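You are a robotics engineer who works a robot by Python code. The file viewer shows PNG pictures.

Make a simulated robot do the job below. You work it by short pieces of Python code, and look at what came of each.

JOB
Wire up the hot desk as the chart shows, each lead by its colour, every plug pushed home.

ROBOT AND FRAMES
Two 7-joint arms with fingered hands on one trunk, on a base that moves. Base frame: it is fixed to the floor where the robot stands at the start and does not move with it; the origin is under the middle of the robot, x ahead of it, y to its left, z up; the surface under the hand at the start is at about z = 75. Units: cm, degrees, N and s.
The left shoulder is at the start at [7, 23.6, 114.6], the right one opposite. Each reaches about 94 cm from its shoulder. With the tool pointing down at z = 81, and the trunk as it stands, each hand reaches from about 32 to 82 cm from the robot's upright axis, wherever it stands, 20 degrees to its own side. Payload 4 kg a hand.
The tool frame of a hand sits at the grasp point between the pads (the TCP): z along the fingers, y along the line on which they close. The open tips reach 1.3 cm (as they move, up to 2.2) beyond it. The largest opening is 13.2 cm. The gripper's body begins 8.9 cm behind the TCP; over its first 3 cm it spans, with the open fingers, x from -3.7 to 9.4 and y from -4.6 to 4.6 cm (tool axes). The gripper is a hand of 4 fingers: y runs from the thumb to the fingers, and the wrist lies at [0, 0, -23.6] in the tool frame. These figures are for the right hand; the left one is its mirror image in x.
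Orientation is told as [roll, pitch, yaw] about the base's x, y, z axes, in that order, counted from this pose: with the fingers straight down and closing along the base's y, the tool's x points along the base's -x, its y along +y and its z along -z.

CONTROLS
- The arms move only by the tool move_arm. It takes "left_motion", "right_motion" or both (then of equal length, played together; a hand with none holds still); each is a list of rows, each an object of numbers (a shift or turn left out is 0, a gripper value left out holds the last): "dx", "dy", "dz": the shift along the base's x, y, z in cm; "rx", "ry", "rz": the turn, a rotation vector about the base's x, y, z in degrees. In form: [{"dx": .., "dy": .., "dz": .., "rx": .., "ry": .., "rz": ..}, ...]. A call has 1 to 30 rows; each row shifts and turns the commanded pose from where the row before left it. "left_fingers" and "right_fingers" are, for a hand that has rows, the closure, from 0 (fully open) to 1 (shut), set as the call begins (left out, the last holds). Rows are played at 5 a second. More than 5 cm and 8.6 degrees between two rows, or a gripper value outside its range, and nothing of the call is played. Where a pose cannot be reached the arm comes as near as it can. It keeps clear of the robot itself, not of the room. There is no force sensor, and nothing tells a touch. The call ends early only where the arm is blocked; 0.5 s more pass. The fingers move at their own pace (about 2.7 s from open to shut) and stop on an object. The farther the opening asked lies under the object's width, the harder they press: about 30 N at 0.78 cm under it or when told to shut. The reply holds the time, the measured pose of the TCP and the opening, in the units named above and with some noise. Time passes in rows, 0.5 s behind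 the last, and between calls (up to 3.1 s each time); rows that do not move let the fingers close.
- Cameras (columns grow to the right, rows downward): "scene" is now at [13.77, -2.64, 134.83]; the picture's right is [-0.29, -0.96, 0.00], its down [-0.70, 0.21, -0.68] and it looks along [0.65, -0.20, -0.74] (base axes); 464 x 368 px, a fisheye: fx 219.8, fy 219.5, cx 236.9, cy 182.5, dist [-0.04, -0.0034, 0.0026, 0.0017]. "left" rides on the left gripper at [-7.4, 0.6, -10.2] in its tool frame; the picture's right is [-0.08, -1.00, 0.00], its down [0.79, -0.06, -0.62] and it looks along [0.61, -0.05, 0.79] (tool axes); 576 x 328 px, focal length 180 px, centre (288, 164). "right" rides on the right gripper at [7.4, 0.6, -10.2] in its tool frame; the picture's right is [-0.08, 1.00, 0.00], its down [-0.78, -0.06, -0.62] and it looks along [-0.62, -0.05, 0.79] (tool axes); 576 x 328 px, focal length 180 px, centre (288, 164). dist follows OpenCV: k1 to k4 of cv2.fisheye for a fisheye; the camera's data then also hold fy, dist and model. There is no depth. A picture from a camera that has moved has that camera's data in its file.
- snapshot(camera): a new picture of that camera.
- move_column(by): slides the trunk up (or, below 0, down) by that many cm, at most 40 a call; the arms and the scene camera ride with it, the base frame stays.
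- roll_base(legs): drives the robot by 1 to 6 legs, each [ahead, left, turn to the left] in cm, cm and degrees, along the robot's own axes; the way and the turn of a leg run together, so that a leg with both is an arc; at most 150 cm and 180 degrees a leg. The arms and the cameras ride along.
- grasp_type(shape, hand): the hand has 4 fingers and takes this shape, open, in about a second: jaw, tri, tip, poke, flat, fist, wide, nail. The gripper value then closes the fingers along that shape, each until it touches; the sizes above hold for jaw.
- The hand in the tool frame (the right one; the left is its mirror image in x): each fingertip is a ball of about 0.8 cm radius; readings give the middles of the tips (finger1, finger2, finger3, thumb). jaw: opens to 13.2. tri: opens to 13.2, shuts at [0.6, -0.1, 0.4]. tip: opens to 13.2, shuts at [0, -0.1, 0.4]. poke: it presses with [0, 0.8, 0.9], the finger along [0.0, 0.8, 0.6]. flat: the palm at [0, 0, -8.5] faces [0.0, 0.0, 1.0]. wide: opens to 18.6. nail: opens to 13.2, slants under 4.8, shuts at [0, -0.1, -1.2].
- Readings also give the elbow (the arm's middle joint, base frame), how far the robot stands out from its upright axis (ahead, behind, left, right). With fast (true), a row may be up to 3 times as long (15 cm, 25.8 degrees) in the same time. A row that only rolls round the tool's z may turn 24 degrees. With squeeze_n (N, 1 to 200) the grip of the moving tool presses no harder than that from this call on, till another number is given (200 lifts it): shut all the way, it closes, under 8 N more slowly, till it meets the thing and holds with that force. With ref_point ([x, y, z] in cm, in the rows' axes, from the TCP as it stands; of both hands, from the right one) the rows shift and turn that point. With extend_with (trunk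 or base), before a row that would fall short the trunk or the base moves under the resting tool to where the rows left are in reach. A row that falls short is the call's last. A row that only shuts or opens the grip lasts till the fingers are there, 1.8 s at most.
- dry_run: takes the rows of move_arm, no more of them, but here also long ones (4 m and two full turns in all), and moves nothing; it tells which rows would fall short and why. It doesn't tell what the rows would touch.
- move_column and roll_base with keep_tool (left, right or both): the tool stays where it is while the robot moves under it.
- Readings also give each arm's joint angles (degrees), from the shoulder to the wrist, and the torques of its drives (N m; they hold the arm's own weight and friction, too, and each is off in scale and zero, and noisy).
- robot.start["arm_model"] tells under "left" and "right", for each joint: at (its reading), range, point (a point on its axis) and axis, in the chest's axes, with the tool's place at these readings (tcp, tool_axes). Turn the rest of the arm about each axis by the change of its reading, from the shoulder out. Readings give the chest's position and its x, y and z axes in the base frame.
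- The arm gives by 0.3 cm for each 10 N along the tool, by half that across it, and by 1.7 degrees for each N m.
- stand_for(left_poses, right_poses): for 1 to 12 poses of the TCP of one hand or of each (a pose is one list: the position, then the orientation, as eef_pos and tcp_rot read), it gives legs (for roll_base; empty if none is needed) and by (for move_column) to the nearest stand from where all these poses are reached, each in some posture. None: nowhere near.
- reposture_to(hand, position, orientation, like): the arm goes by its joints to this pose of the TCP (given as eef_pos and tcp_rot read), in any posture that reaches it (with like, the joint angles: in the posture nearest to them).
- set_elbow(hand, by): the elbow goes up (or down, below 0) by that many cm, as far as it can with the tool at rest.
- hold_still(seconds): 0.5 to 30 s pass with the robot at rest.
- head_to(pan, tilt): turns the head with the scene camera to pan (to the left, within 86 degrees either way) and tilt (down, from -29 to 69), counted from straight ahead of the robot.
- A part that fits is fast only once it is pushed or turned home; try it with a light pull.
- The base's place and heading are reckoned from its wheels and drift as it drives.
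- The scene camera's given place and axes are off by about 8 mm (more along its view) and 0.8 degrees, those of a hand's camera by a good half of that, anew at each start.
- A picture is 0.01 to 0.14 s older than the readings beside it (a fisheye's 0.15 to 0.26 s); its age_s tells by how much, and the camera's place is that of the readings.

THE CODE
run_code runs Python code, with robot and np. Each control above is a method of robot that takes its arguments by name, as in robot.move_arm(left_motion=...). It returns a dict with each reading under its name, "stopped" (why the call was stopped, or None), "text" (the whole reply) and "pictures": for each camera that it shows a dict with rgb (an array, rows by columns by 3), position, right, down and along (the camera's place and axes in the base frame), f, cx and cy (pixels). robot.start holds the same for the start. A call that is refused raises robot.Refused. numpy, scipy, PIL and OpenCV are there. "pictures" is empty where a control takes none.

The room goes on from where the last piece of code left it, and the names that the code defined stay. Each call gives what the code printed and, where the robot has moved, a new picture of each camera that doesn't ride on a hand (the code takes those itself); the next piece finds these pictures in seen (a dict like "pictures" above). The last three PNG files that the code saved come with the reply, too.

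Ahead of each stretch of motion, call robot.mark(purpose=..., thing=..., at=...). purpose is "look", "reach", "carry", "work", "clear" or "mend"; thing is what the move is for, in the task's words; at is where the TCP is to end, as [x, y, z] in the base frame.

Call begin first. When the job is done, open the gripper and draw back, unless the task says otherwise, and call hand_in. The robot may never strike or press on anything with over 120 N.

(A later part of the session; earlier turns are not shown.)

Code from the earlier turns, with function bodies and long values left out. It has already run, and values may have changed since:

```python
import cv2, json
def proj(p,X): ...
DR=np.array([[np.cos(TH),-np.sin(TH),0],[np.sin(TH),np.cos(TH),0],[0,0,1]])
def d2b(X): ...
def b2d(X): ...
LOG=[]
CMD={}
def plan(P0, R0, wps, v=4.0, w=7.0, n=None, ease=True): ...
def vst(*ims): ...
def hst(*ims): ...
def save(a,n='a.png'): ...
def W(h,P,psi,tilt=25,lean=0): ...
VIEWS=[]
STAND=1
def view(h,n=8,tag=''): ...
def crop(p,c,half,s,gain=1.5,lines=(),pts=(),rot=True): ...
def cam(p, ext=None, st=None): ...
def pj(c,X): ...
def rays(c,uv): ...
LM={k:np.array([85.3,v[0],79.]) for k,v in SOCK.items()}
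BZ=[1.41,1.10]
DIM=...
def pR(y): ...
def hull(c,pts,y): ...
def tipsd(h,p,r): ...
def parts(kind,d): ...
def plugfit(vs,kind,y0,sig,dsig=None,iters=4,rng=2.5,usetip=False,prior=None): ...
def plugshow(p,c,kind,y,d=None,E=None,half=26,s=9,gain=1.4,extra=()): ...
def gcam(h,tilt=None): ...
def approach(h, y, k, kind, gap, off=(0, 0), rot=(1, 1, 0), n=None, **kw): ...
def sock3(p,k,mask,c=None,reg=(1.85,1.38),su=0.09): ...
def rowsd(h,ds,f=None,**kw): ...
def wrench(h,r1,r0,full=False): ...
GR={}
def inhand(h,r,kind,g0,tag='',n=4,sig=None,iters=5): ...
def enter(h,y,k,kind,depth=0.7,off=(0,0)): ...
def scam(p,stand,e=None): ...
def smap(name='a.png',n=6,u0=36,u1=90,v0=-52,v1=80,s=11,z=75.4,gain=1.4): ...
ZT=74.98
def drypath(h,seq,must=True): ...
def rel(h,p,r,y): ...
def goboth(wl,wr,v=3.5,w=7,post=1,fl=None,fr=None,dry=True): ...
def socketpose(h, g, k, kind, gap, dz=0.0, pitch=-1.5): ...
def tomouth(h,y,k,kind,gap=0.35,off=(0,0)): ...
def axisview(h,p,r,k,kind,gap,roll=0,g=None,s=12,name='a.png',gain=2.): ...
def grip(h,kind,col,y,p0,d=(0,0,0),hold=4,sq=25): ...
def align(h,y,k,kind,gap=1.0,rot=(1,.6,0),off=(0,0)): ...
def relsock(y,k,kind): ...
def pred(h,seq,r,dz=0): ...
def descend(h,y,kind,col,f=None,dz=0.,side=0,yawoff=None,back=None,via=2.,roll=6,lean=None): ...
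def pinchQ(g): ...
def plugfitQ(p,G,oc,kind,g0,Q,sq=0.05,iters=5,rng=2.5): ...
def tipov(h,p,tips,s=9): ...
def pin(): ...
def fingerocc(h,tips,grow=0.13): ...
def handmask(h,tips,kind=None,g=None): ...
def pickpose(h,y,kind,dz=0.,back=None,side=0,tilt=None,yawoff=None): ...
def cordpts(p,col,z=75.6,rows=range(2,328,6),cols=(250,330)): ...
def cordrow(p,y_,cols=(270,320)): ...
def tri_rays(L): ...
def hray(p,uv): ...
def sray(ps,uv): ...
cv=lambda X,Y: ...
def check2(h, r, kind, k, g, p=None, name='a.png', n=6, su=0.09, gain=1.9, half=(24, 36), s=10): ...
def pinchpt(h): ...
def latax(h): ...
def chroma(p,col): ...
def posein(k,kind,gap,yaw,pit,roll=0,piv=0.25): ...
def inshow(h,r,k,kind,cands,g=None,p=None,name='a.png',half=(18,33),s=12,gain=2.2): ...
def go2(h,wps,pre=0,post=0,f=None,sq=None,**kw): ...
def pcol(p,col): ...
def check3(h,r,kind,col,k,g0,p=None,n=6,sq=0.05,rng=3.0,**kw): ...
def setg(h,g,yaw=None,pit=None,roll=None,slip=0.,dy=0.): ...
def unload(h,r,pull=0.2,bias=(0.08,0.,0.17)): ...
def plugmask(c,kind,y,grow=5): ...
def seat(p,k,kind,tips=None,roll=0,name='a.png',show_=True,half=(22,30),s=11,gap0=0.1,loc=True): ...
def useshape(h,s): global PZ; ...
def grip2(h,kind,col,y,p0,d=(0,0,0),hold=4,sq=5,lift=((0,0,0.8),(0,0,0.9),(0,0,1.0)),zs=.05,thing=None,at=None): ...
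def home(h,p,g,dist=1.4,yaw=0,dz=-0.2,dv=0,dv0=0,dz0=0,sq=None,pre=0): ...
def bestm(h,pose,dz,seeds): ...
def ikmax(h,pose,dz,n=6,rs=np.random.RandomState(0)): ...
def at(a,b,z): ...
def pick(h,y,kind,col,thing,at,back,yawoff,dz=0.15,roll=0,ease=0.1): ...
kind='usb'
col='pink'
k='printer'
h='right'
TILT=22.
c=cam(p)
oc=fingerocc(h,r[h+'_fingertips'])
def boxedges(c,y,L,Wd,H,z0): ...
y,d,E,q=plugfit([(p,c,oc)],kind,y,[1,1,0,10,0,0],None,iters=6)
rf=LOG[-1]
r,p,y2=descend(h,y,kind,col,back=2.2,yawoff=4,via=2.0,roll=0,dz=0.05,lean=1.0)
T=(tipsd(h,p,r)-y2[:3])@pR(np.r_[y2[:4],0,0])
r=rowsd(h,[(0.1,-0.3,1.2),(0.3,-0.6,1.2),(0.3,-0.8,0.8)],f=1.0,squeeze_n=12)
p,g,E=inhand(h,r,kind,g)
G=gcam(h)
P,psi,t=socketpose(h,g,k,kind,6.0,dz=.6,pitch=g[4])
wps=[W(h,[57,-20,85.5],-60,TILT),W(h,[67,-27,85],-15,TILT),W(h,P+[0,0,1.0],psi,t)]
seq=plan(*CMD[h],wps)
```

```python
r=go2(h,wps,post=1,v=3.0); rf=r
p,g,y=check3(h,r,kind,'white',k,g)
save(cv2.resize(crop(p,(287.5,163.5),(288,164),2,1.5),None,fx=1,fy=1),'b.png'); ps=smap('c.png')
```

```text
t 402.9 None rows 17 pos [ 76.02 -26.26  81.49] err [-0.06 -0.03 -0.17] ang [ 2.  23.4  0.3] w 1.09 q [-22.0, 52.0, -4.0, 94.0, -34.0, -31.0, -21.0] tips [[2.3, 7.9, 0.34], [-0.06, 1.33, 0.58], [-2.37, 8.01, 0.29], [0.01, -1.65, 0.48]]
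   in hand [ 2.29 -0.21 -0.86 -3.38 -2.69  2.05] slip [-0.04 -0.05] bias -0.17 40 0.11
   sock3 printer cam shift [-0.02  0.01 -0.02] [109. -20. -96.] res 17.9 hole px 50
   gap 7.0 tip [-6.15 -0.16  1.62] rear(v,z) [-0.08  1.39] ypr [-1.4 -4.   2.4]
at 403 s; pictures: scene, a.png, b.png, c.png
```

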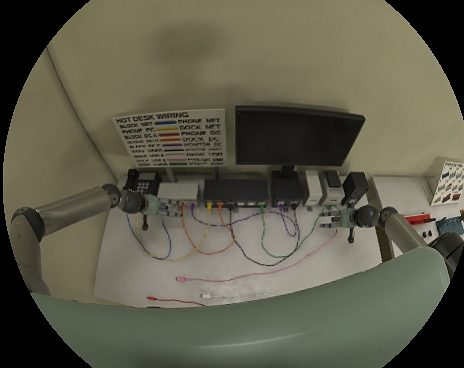

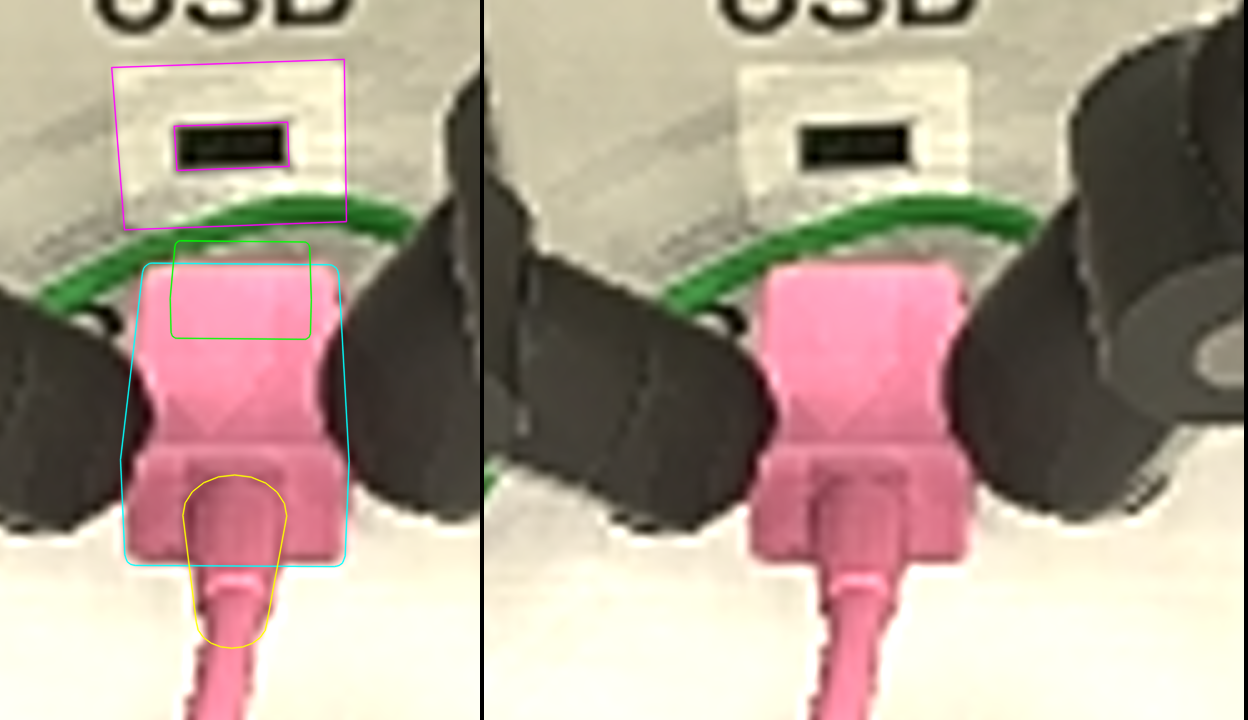

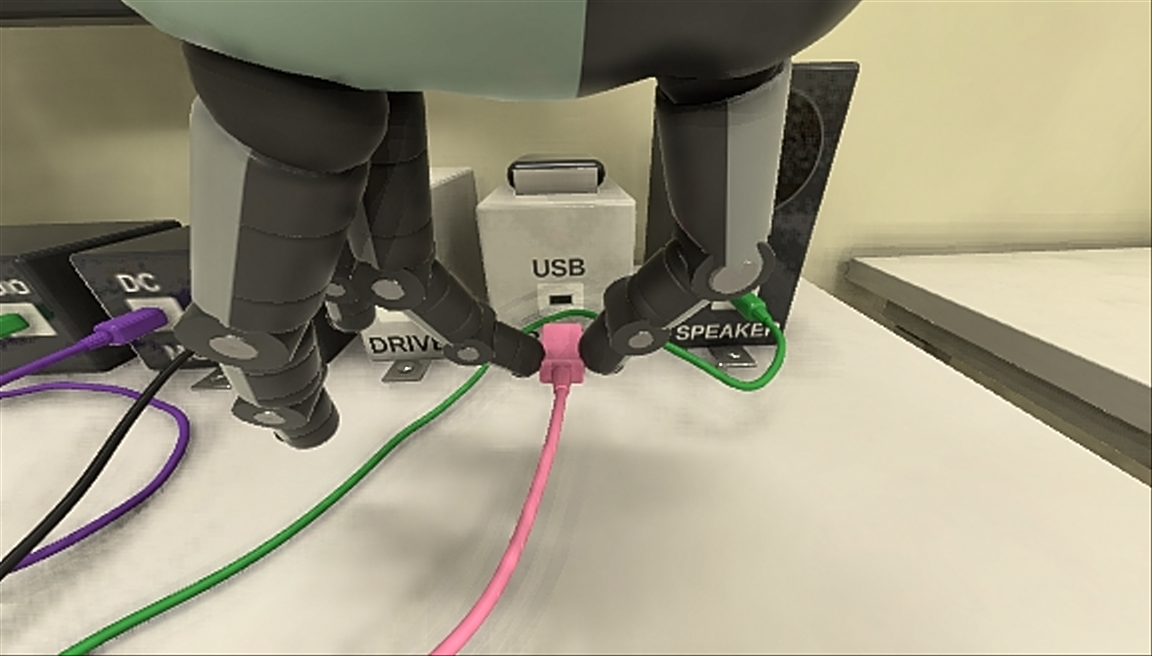

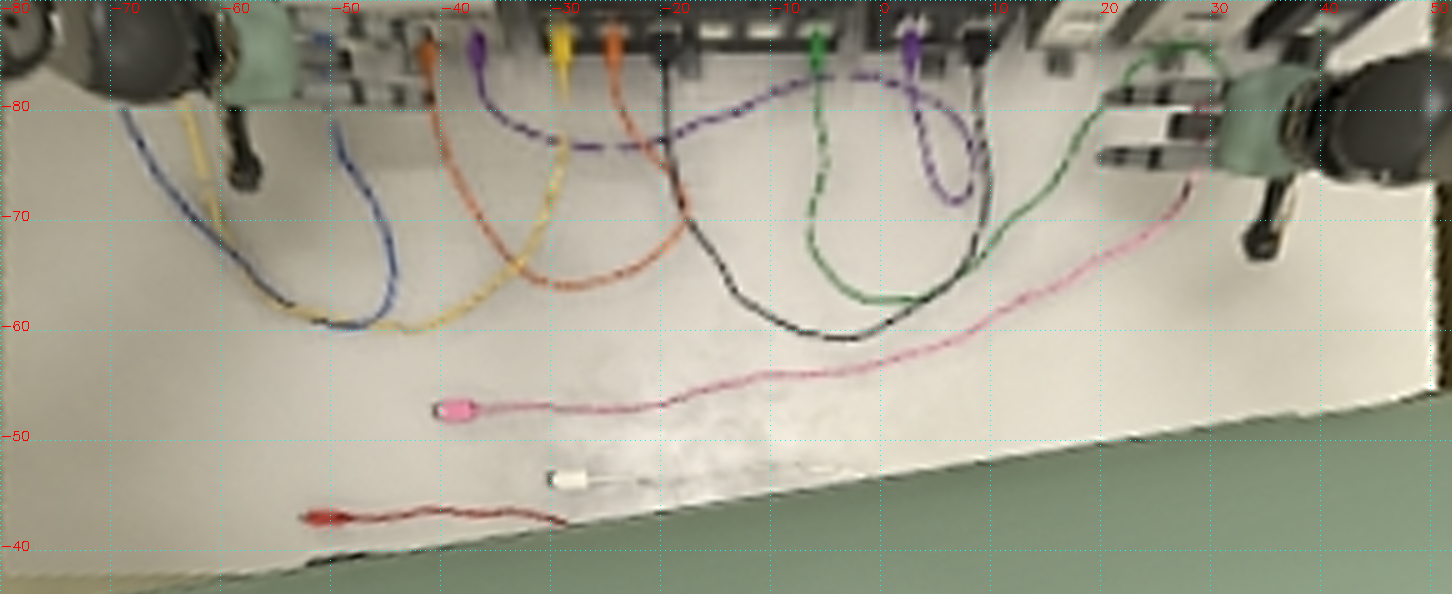

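```python
c=cam(p); rgb=p['rgb'].astype(float)
gm=(rgb[...,1]-np.maximum(rgb[...,0],rgb[...,2]))
pts=[]
for x in list(range(200,300,6))+list(range(336,390,8)):
    colm=gm[150:230,x]; j=np.argmax(colm)
    if colm[j]>15: pts.append((x,150+j))
pts=np.array(pts,float); D=rays(c,pts); q=scam(ps,STAND); srgb=ps['rgb'].astype(float); sg=srgb[...,1]-np.maximum(srgb[...,0],srgb[...,2])*0.5-srgb[...,0]*0.5
```

```text
at 403 s; pictures: none, as the robot has not moved
```

```python
from scipy.ndimage import map_coordinates
for uv,d in zip(pts,D):
    ts=np.arange(8,32,0.1); X=c[0]+ts[:,None]*d; ok=(X[:,0]<85.3)&(X[:,2]>74.9); X=X[ok]
    s=proj(q,X); val=map_coordinates(sg,[s[:,1],s[:,0]],order=1); i=np.argmax(val); print(uv,X[i].round(1),val[i].round(1))
```

```text
[200. 178.] [ 80.6 -35.6  81. ] 5.2
[206. 176.] [ 80.7 -35.1  80.8] 7.3
[230. 150.] [ 76.7 -31.5  80.5] 10.7
[236. 152.] [ 76.4 -30.9  80.9] 10.8
[242. 154.] [ 75.  -30.   81.9] 10.8
[278. 170.] [ 72.  -27.3  84.7] 10.4
[284. 171.] [ 83.3 -27.6  79.2] 11.5
[290. 171.] [ 84.1 -26.9  78.9] 10.1
[296. 169.] [ 84.2 -26.2  78.6] 15.2
at 403 s; pictures: none, as the robot has not moved
```

```python
robot.mark(purpose='work',thing='green cord out of the way of the printer socket',at=list(d2b(LM[k]-[5.2,0,-0.9])))
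w1=approach(h,y,k,kind,0.8,off=(0,1.5),rot=(1,.5,.6)); R1=w1[1]
def off(w,d): return (w[0]+DR@np.array(d,float),w[1])
r=go2(h,[off(w1,(-1,0,.1)),off(w1,(0,0,-.6)),off(w1,(0,0,-3.6))],post=1,v=1.8)
pa=view(h,3)
r=go2(h,[off(w1,(-1.2,0,-3.2)),off(w1,(-1.8,0,-1.4))],post=1,v=1.8); rf=r
p,g,y=check3(h,r,kind,'white',k,g)
save(vst(crop(pa,(287.5,163.5),(140,60),4,1.5),crop(p,(287.5,163.5),(140,60),4,1.5)),'b.png')
```

```text
t 404.7 None rows 8 pos [ 81.57 -26.13  77.97] err [ 0.1  -0.02 -0.08] ang [ 3.5 21.1 -1.1] w 1.09 q [-4.0, 47.0, -13.0, 78.0, -37.0, -32.0, -28.0] tips [[2.3, 7.9, 0.34], [-0.06, 1.33, 0.58], [-2.37, 8.01, 0.29], [0.01, -1.65, 0.48]]
t 405.9 None rows 5 pos [ 79.75 -26.23  80.18] err [ 0.09 -0.11 -0.07] ang [ 3.6 21.1 -1. ] w 1.09 q [-9.0, 50.0, -10.0, 85.0, -39.0, -33.0, -24.0] tips [[2.3, 7.9, 0.34], [-0.06, 1.33, 0.58], [-2.37, 8.01, 0.29], [0.01, -1.65, 0.48]]
   in hand [ 2.03 -0.2  -0.75 -2.78 -6.66 -2.81] slip [-0.32 -0.09] bias -0.19 50 0.18
   sock3 printer cam shift [-0.02 -0.03 -0.03] [107. -21. -93.] res 10.9 hole px 72
   gap 3.58 tip [-2.73  0.06  0.35] rear(v,z) [0.02 0.03] ypr [ 0.7 -5.7 -4. ]
at 406 s; pictures: scene, a.png, b.png
```

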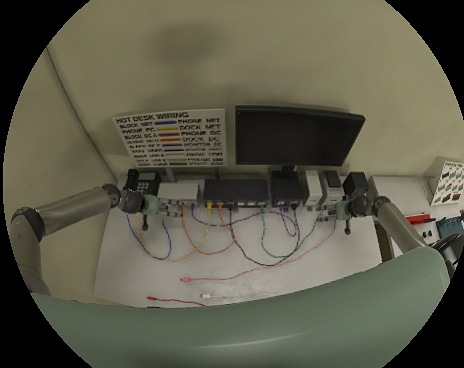

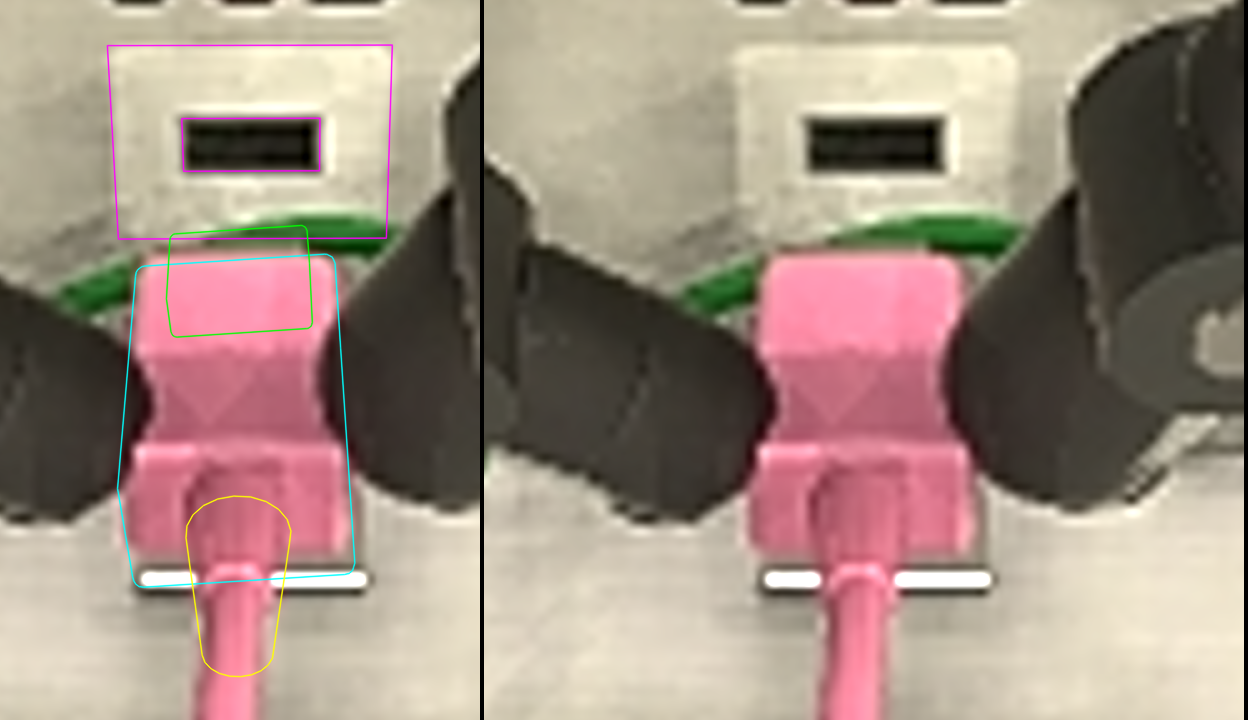

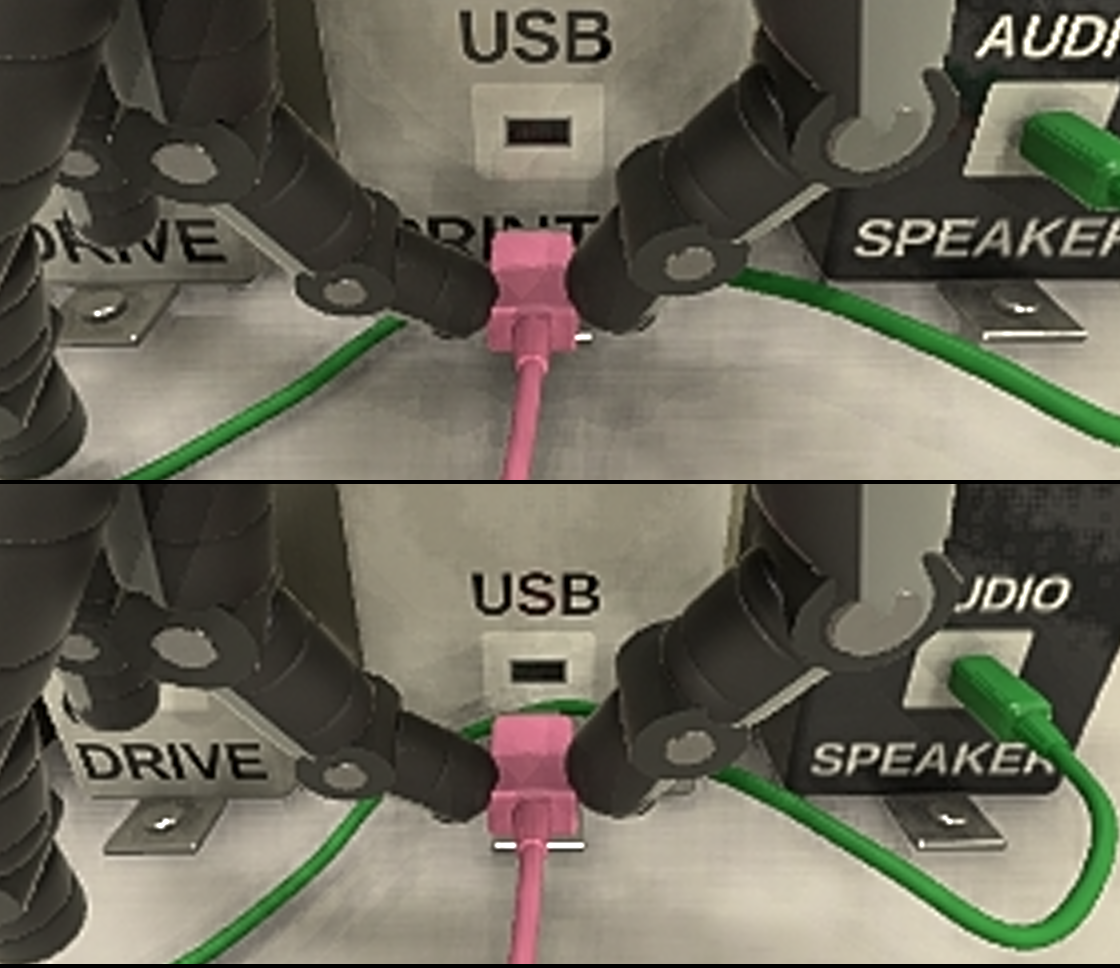

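```python
pv=view(h,12); cv_=sock3(pv,k,handmask(h,r[h+'_fingertips'],kind,g))
print([(i,b2d(v['position']).round(1).tolist()) for i,v in list(enumerate(VIEWS))[-9:]])
side=[v for v in VIEWS[-10:] if abs(b2d(v['position'])[0]-52.5)<1.5 and b2d(v['position'])[2]>88][-1]; cs=cam(side)
def green(p): 
    x=p['rgb'].astype(float); return x[...,1]-0.5*(x[...,0]+x[...,2])
gs=green(side); gv=green(pv); out=[]
for x in range(240,340,3):
    colm=gv[130:200,x]; j=np.argmax(colm)
    if colm[j]<25: continue
    w=np.clip(colm[max(j-3,0):j+4]-15,0,None); yy=130+max(j-3,0)+np.sum(w*np.arange(len(w)))/w.sum()
    d=rays(cv_,[x,yy]); X=cv_[0]+np.arange(8,32,0.05)[:,None]*d; X=X[(X[:,0]<85.3)&(X[:,2]>74.9)&(X[:,0]>78)]
    s=pj(cs,X); val=map_coordinates(gs,[s[:,1],s[:,0]],order=1); i=np.argmax(val); s2=proj(q,X); v2=map_coordinates(sg,[s2[:,1],s2[:,0]],order=1); i2=np.argmax(v2)
    print(x,round(yy,1),X[i].round(1),val[i].round(),'scene',X[i2].round(1),v2[i2].round())
cen=pj(cs,LM[k]); bz=pj(cs,LM[k]+np.array([[0,a*BZ[0],b*BZ[1]] for a,b in [(1,1),(-1,1),(-1,-1),(1,-1),(1,1)]]))
save(crop(side,cen,(45,45),10,1.5,[(bz,(255,0,255))]),'a.png')
```

```text
sock3 printer cam shift [-0.02 -0.03 -0.03] [109. -21. -95.] res 11.1 hole px 72
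[(177, [51.4, 7.1, 88.7]), (178, [51.6, 4.3, 83.2]), (179, [51.5, 4.0, 83.3]), (180, [51.9, 4.0, 85.7]), (181, [52.2, 1.9, 88.9]), (182, [65.1, -26.2, 88.0]), (183, [70.9, -26.1, 84.6]), (184, [69.1, -26.1, 87.1]), (185, [69.1, -26.1, 87.1])]
240 148.5 [ 79.8 -30.4  79.6] 2.0 scene [ 79.3 -30.2  79.9] 9.0
243 149.9 [ 79.8 -30.1  79.7] 2.0 scene [ 79.  -29.9  80.3] 9.0
246 150.5 [ 79.8 -29.9  79.7] 3.0 scene [ 78.6 -29.5  80.6] 9.0
282 167.6 [ 84.2 -27.4  78.8] 26.0 scene [ 83.4 -27.4  79.2] 11.0
285 168.0 [ 85.3 -27.1  78.2] 41.0 scene [ 83.3 -27.1  79.3] 10.0
288 168.1 [ 85.  -26.8  78.4] 45.0 scene [ 84.  -26.8  78.9] 11.0
291 168.0 [ 84.8 -26.5  78.5] 43.0 scene [ 84.1 -26.5  78.9] 13.0
306 162.7 [ 84.  -25.   78.3] 47.0 scene [ 84.  -25.   78.3] 12.0
309 161.6 [ 84.3 -24.7  78. ] 47.0 scene [ 84.  -24.7  78.2] 12.0
336 142.3 [ 82.7 -22.2  76.8] 49.0 scene [ 82.7 -22.2  76.8] 10.0
339 139.2 [ 82.3 -22.   76.7] 47.0 scene [ 82.5 -21.9  76.6] 12.0
at 406 s; pictures: a.png
```

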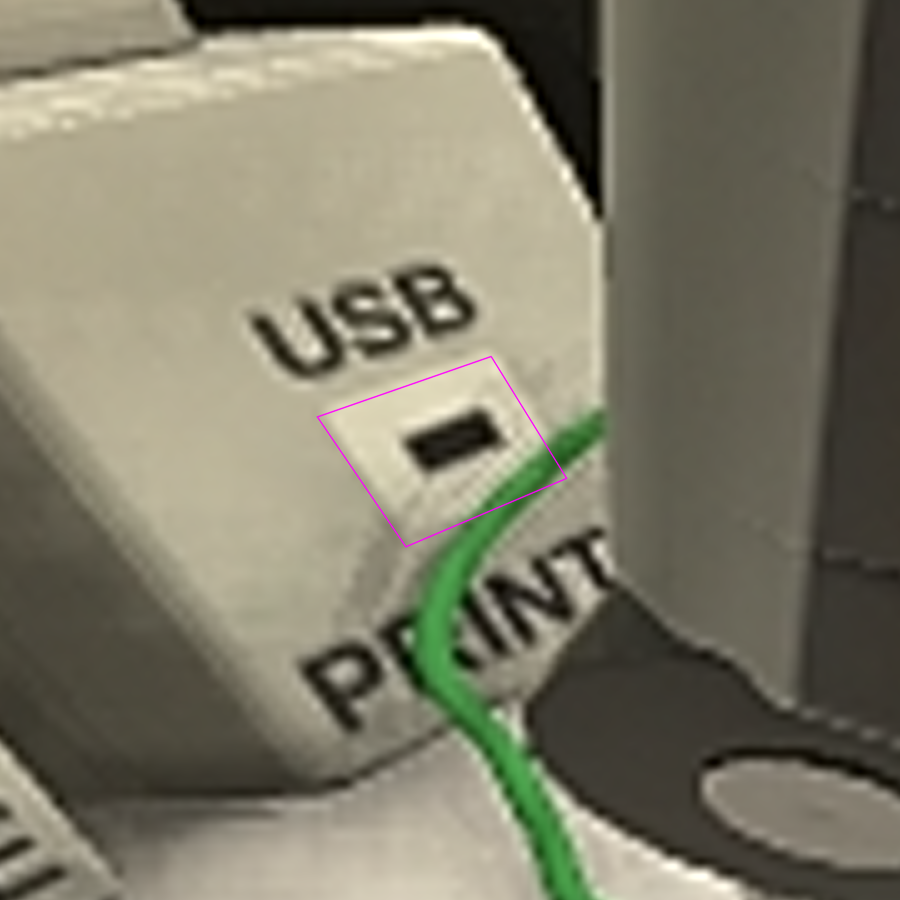

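```python
g_old=np.array([2.29,-0.21,-0.86,-3.38,-2.69,2.05]); g_a=np.array([2.34,-0.21,-0.94,-2.24,1.19,1.28])
G=gcam(h); cen=pj(G,[0.8,-0.2,-0.9])
def ov(p,g,half=(15,22),s=16,gain=1.4):
    ls=[]
    for x,col_ in zip(parts(kind,DIM[kind])[:3],[(0,255,255),(0,255,0),(255,255,0)]):
        hh=hull(G,x,g)[0]; ls.append((np.vstack([hh,hh[:1]]),col_))
    L,Wd,H=DIM[kind][:3]; ls.append((pj(G,g[:3]+np.array([[-L+.03,-Wd/2,H/2-.03],[-L+.03,Wd/2,H/2-.03]])@pR(g).T),(0,255,255)))
    return crop(p,cen,half,s,gain,ls)
save(hst(ov(VIEWS[181],g_a),ov(VIEWS[182],g_old),ov(pv,g_old)),'a.png')
save(hst(*[crop(v,cen,(15,22),16,1.4) for v in (VIEWS[181],VIEWS[182],pv)]),'b.png')
```

```text
at 406 s; pictures: a.png, b.png
```

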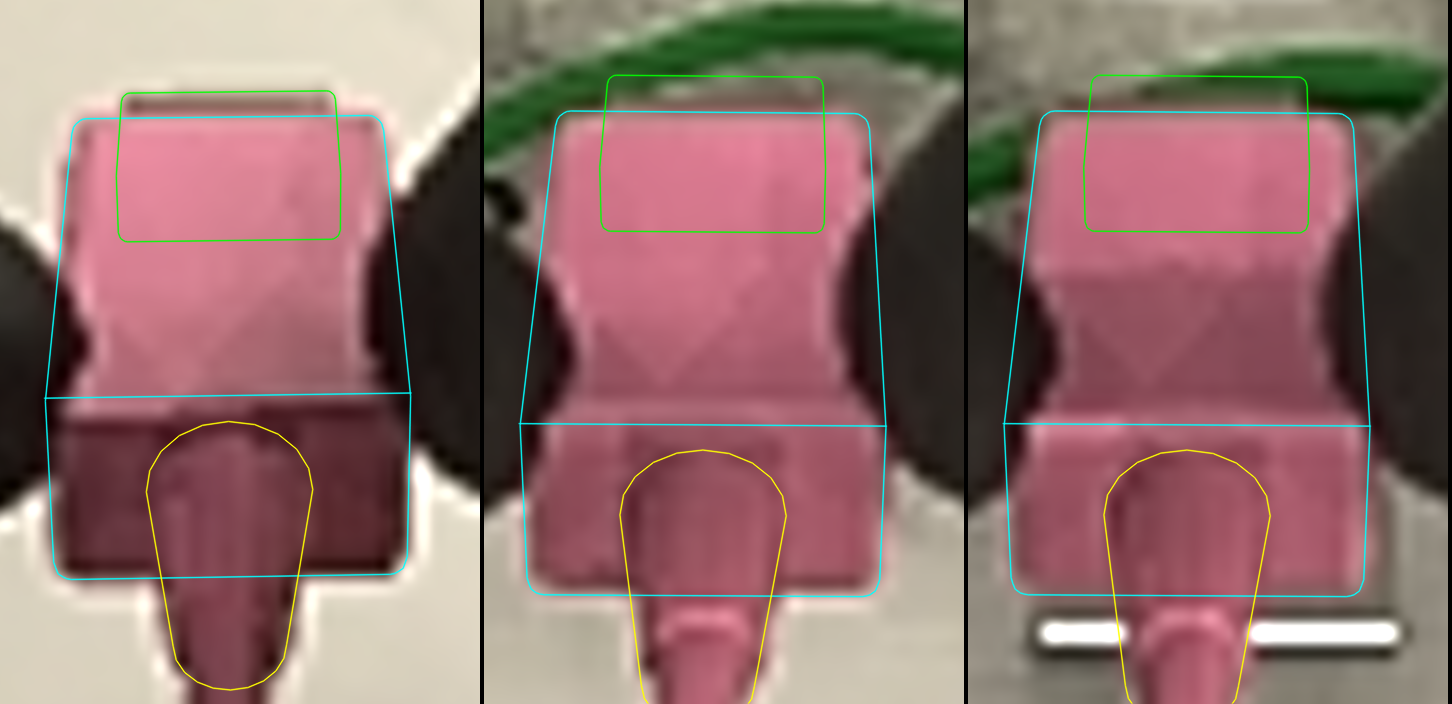

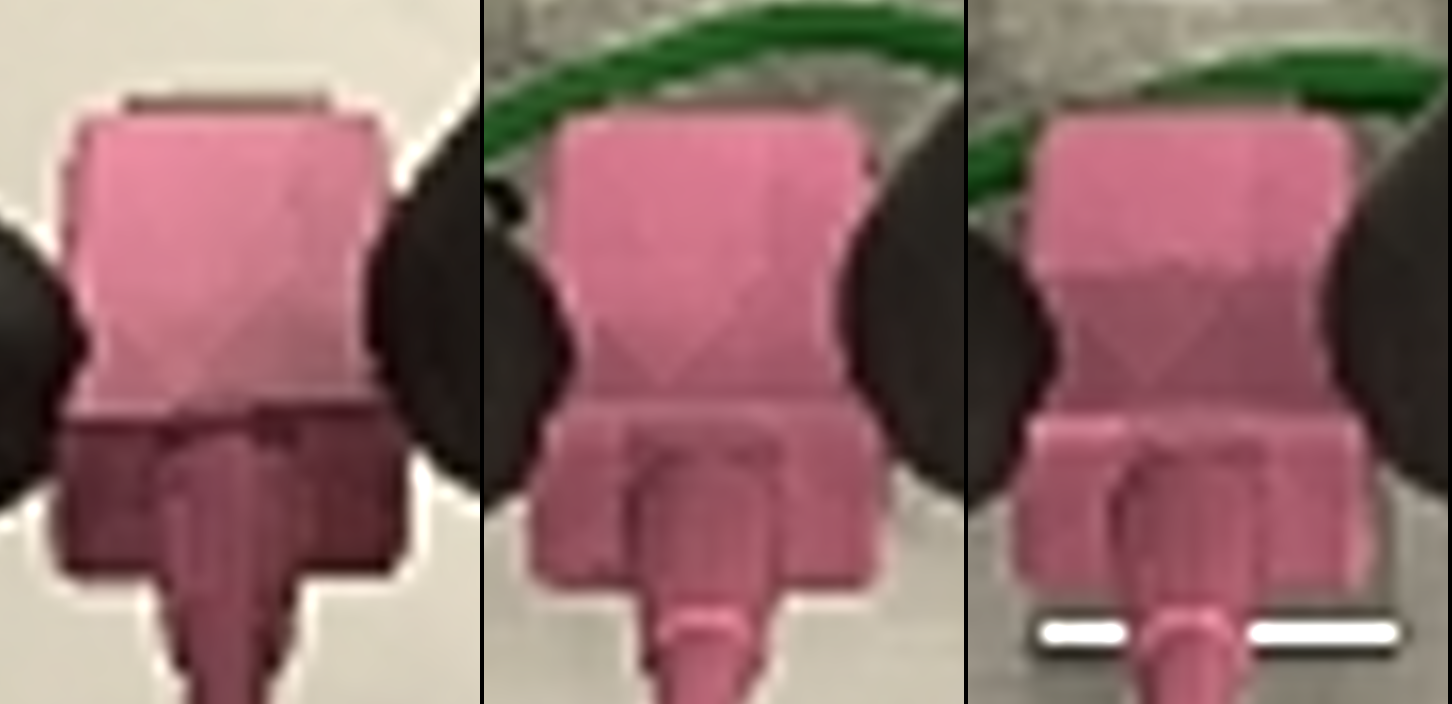

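```python
g=np.array([2.32,-0.21,-0.94,-3.3,0.0,1.8]); GR[h]=pinchQ(g); print(GR[h])
p,g,y=check2(h,r,kind,k,g,p=pv,name='b.png'); save(ov(pv,g),'a.png')
```

```text
[-2.15498858  0.01464472  0.47254043]
   sock3 printer cam shift [-0.02 -0.03 -0.03] [110. -22. -95.] res 11.5 hole px 72
   gap 3.3 tip [-2.45  0.06  0.06] rear(v,z) [0.05 0.11] ypr [0.1 0.9 0.6]
at 406 s; pictures: b.png, a.png
```

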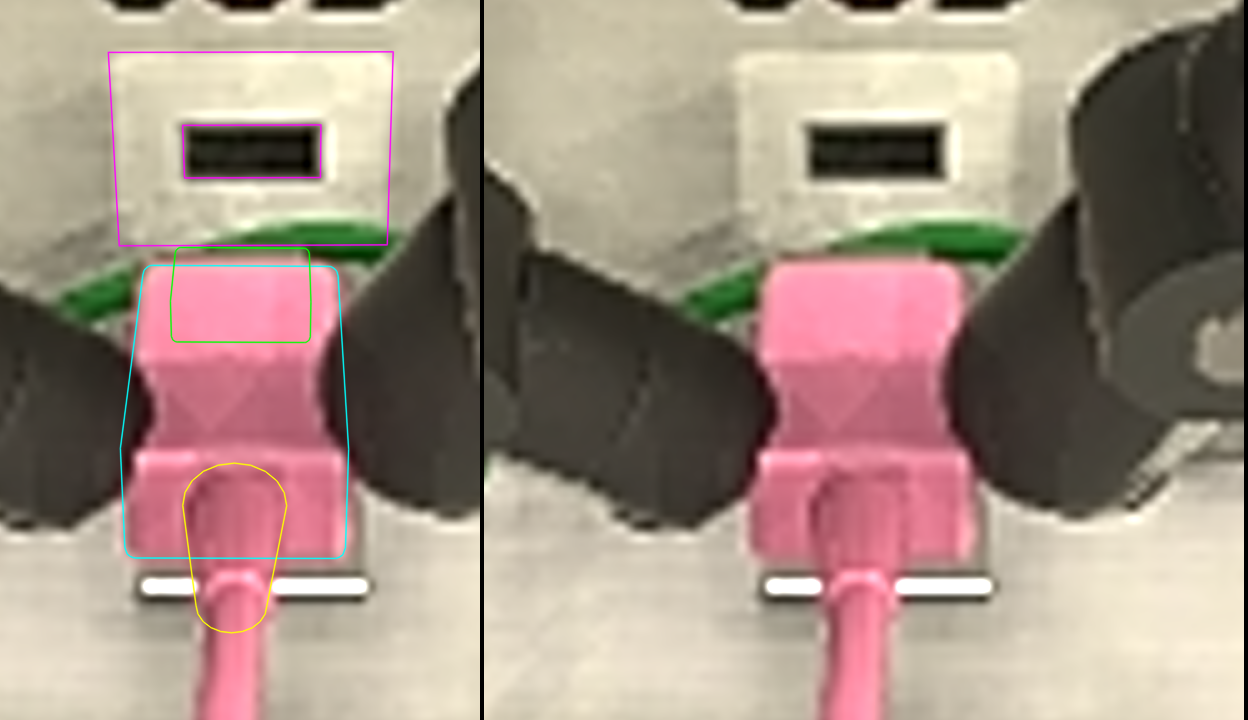

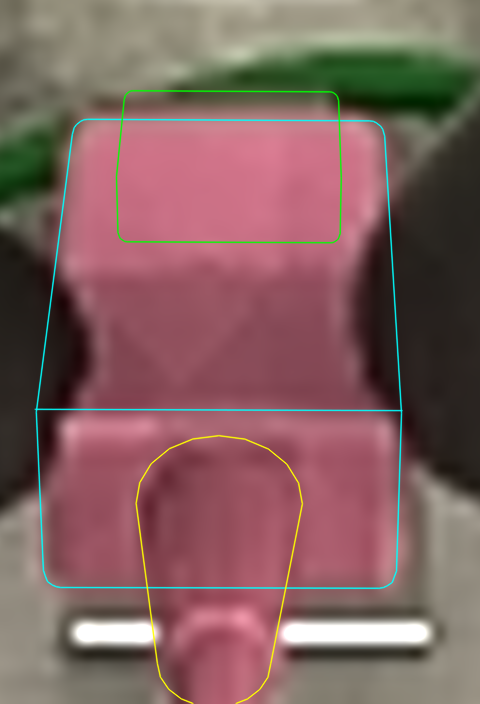

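```python
robot.mark(purpose='work',thing='pink plug into PRINTER USB',at=list(d2b(LM[k]-[2.2,0,-0.9])))
b=approach(h,y,k,kind,0.45,rot=(1,.6,.8))
r=go2(h,[off(b,(-1.3,0,1.1)),off(b,(-0.05,0,1.0)),b],post=1,v=1.2); rf=r
p,g,y=check2(h,r,kind,k,g,n=10); save(hst(ov(p,g),crop(p,(287.5,163.5),(100,60),5,1.5)),'b.png')
```

```text
t 407.2 None rows 6 pos [ 81.81 -26.32  80.26] err [ 0.16 -0.16  0.1 ] ang [ 3.5 21.3 -1.6] w 1.09 q [-5.0, 49.0, -11.0, 82.0, -40.0, -33.0, -25.0] tips [[2.3, 7.9, 0.34], [-0.06, 1.33, 0.58], [-2.37, 8.01, 0.29], [0.01, -1.65, 0.48]]
   sock3 printer cam shift [ 0.01 -0.05  0.04] [72.  0. 42.] res 5.5 hole px 0
   gap 1.27 tip [-0.42 -0.17  0.13] rear(v,z) [-0.18  0.16] ypr [0.2 0.5 0.1]
at 407 s; pictures: scene, a.png, b.png
```

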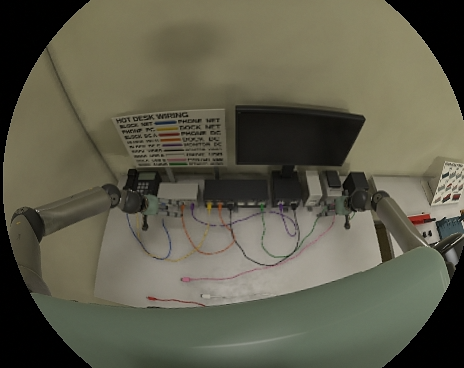

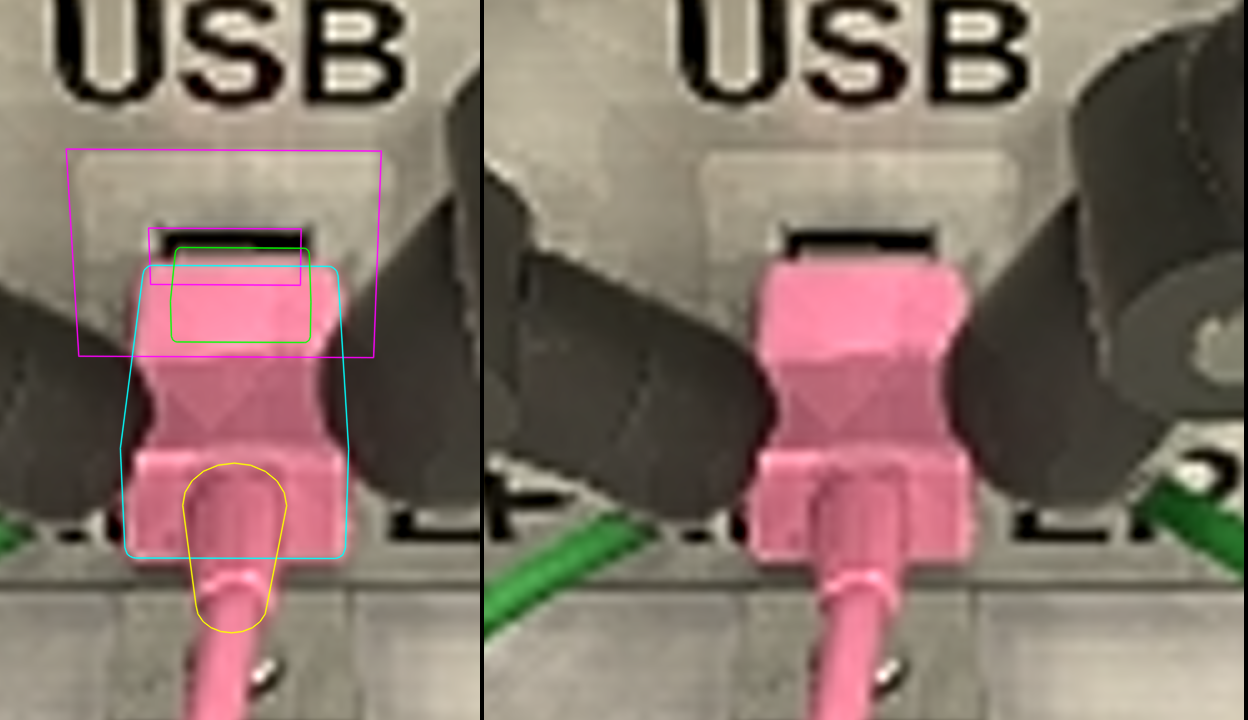

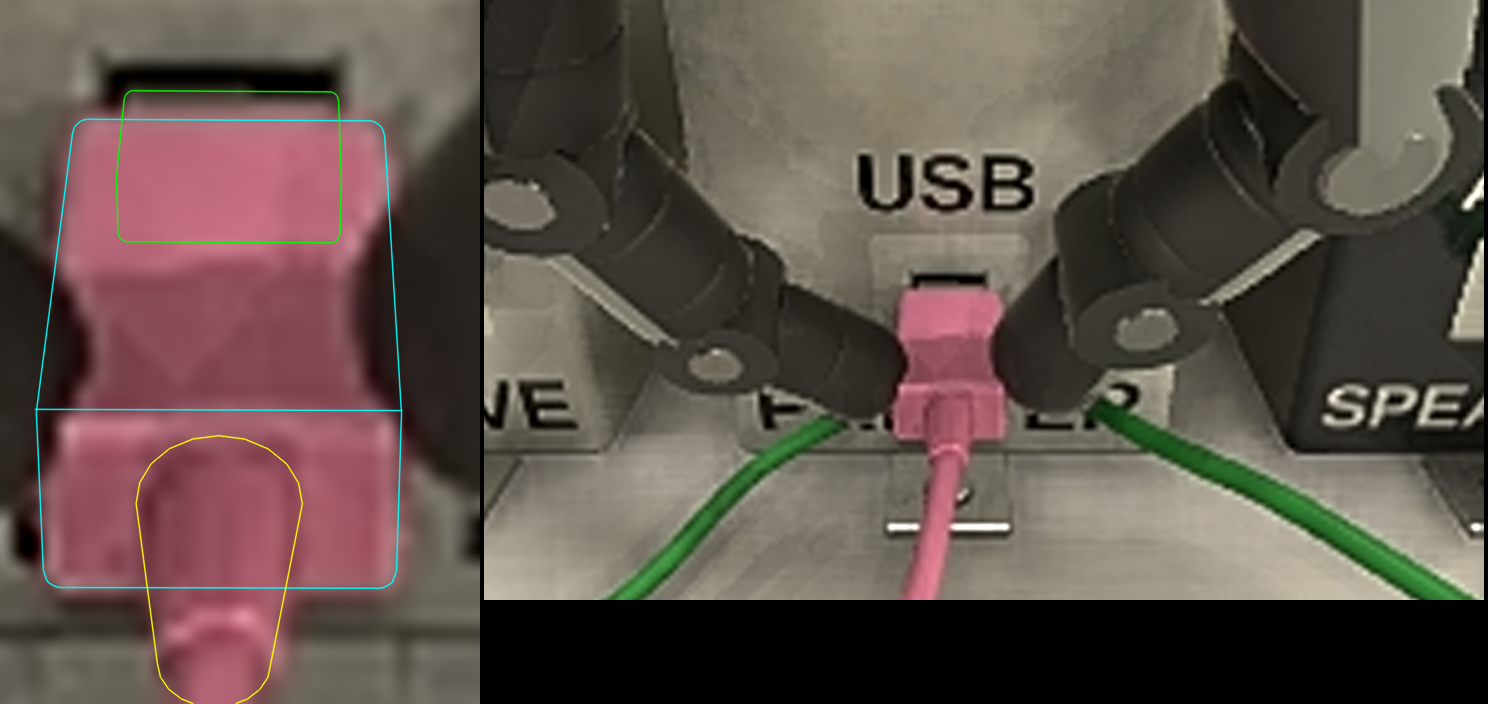

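```python
r=enter(h,y,k,kind,depth=.55,off=(-0.11,.04)); F=wrench(h,r,rf)
p,g,y=check2(h,r,kind,k,g,n=10); p2,c=inshow(h,r,k,kind,[(0.85,0,0,0),(0.45,0,0,0)],g,p=p,name='b.png',gain=1.6)
```

```text
t 408.9 None pos [ 82.35 -26.31  80.17] err [-0.27 -0.21  0.1 ] ang [ 3.7 21.2 -1.6] w 1.09 tips [[2.32, 7.91, 0.34], [-0.02, 1.16, 0.44], [-2.29, 7.78, 0.42], [-0.03, -1.61, 0.24]] tq [11.43, 15.51, 8.58, 4.7, 2.09, 0.5, -0.14]
   push force (desk) [ 5.5  0.4 -0.4] res [-0.18 -0.04  0.04  0.06  0.01 -0.01 -0.01]
   sock3 printer cam shift [ 0.   -0.19  0.13] [ 64.   8. -53.] res 5.3 hole px 0
   gap 0.75 tip [ 0.1  -0.22 -0.02] rear(v,z) [-0.24  0.03] ypr [0.3 0.9 0.1]
   sock3 printer cam shift [ 0.   -0.19  0.13] [ 64.   8. -53.] res 5.3 hole px 0
   tips rel. socket [[-5.6, 7.6, -0.41], [-2.96, 1.02, 0.53], [-1.27, 7.78, 1.17], [-2.85, -1.74, 0.79]]
at 409 s; pictures: scene, a.png, b.png
```

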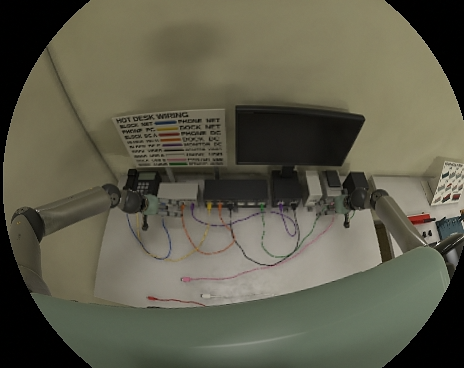

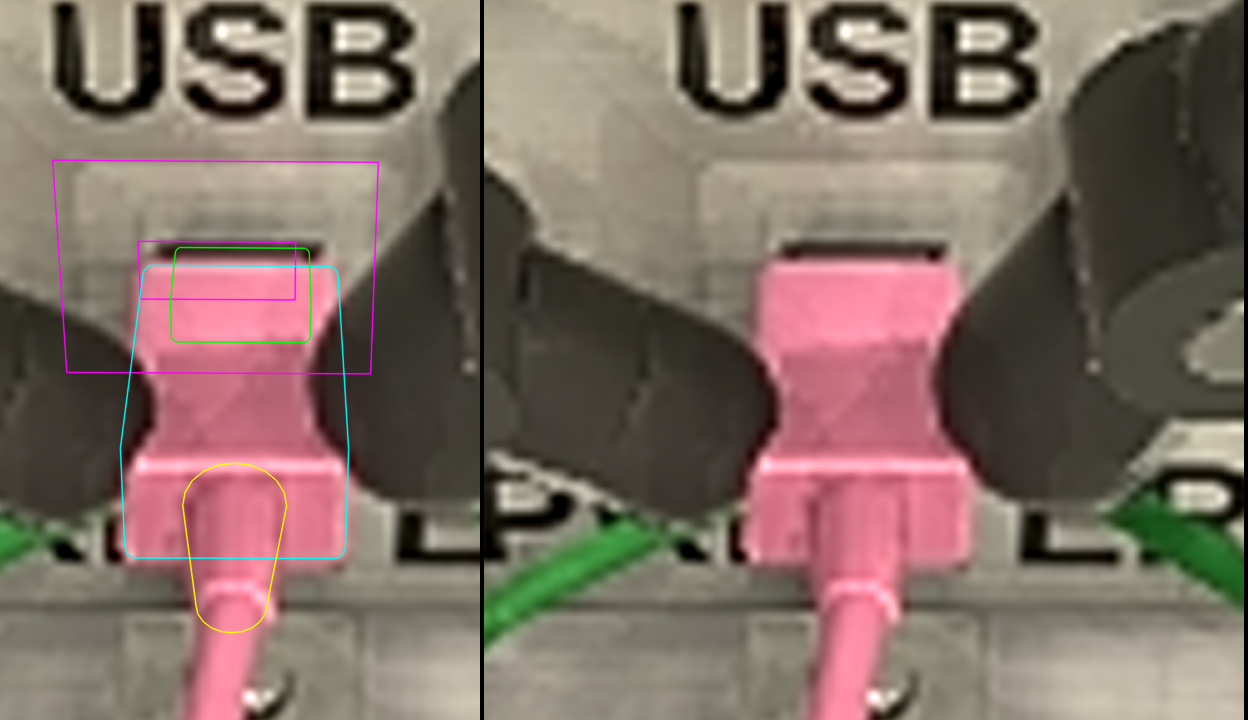

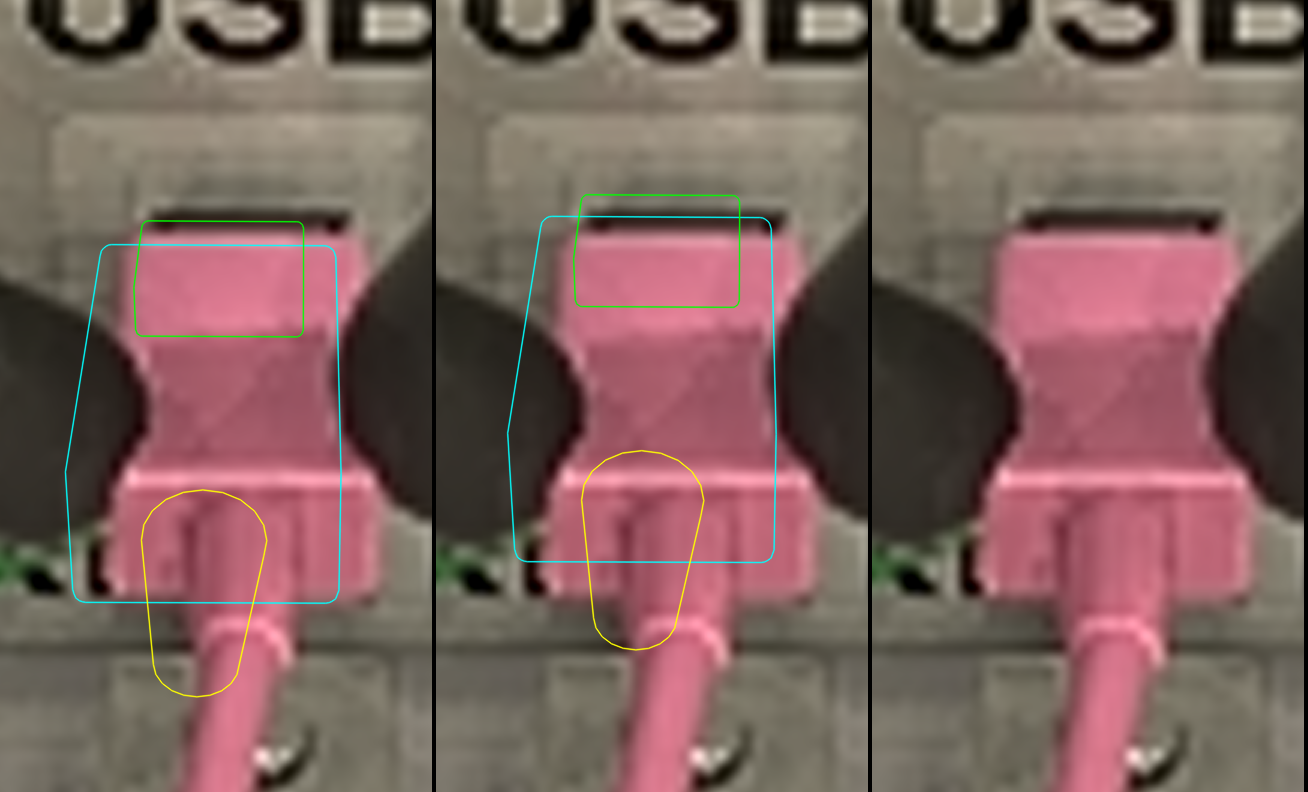

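```python
r=rowsd(h,[(-0.3,0,0),(-0.15,0,-0.07),(0,0,-0.04),(0.2,0,0),(0.2,0,0),(0.15,0,0),(0,0,0)]); F=wrench(h,r,rf)
p=view(h,12); save(hst(ov(p,g),crop(p,cen,(24,34),12,1.7)),'a.png')
```

```text
t 410.8 None pos [ 82.34 -26.15  79.99] err [-0.37 -0.05  0.03] ang [ 3.6 21.1 -1.8] w 1.09 tips [[2.23, 7.82, 0.39], [-0.02, 1.16, 0.44], [-2.39, 7.82, 0.32], [-0.03, -1.61, 0.24]] tq [11.58, 14.86, 8.52, 5.16, 1.99, 0.82, -0.12]
   push force (desk) [ 5.6  1.7 -0.4] res [-0.25  0.03  0.24 -0.02  0.    0.02  0.01]
at 411 s; pictures: scene, a.png
```

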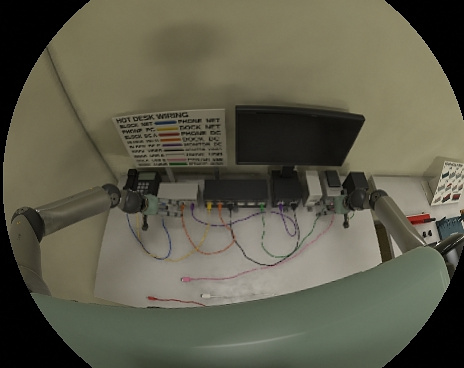

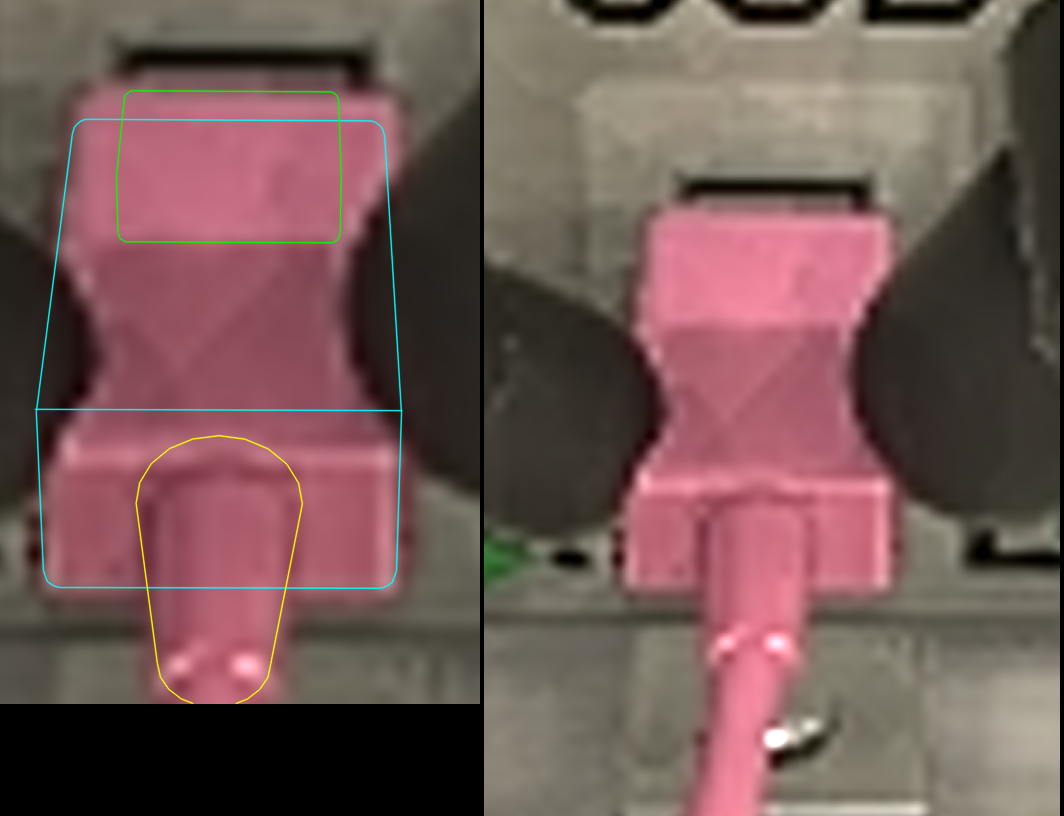

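```python
cands=[setg(h,g,yaw=-4.5,pit=pt,slip=sl)+[0,0,0,0,0,0] for pt,sl in [(-4,0),(-7,0),(-10,0.1)]]
save(hst(*[ov(p,x) for x in cands]),'a.png'); print([x.round(2) for x in cands])
```

```text
[array([ 2.34, -0.26, -0.79, -4.5 , -4.  ,  1.8 ]), array([ 2.36, -0.26, -0.67, -4.5 , -7.  ,  1.8 ]), array([  2.27,  -0.25,  -0.58,  -4.5 , -10.  ,   1.8 ])]
at 411 s; pictures: a.png
```

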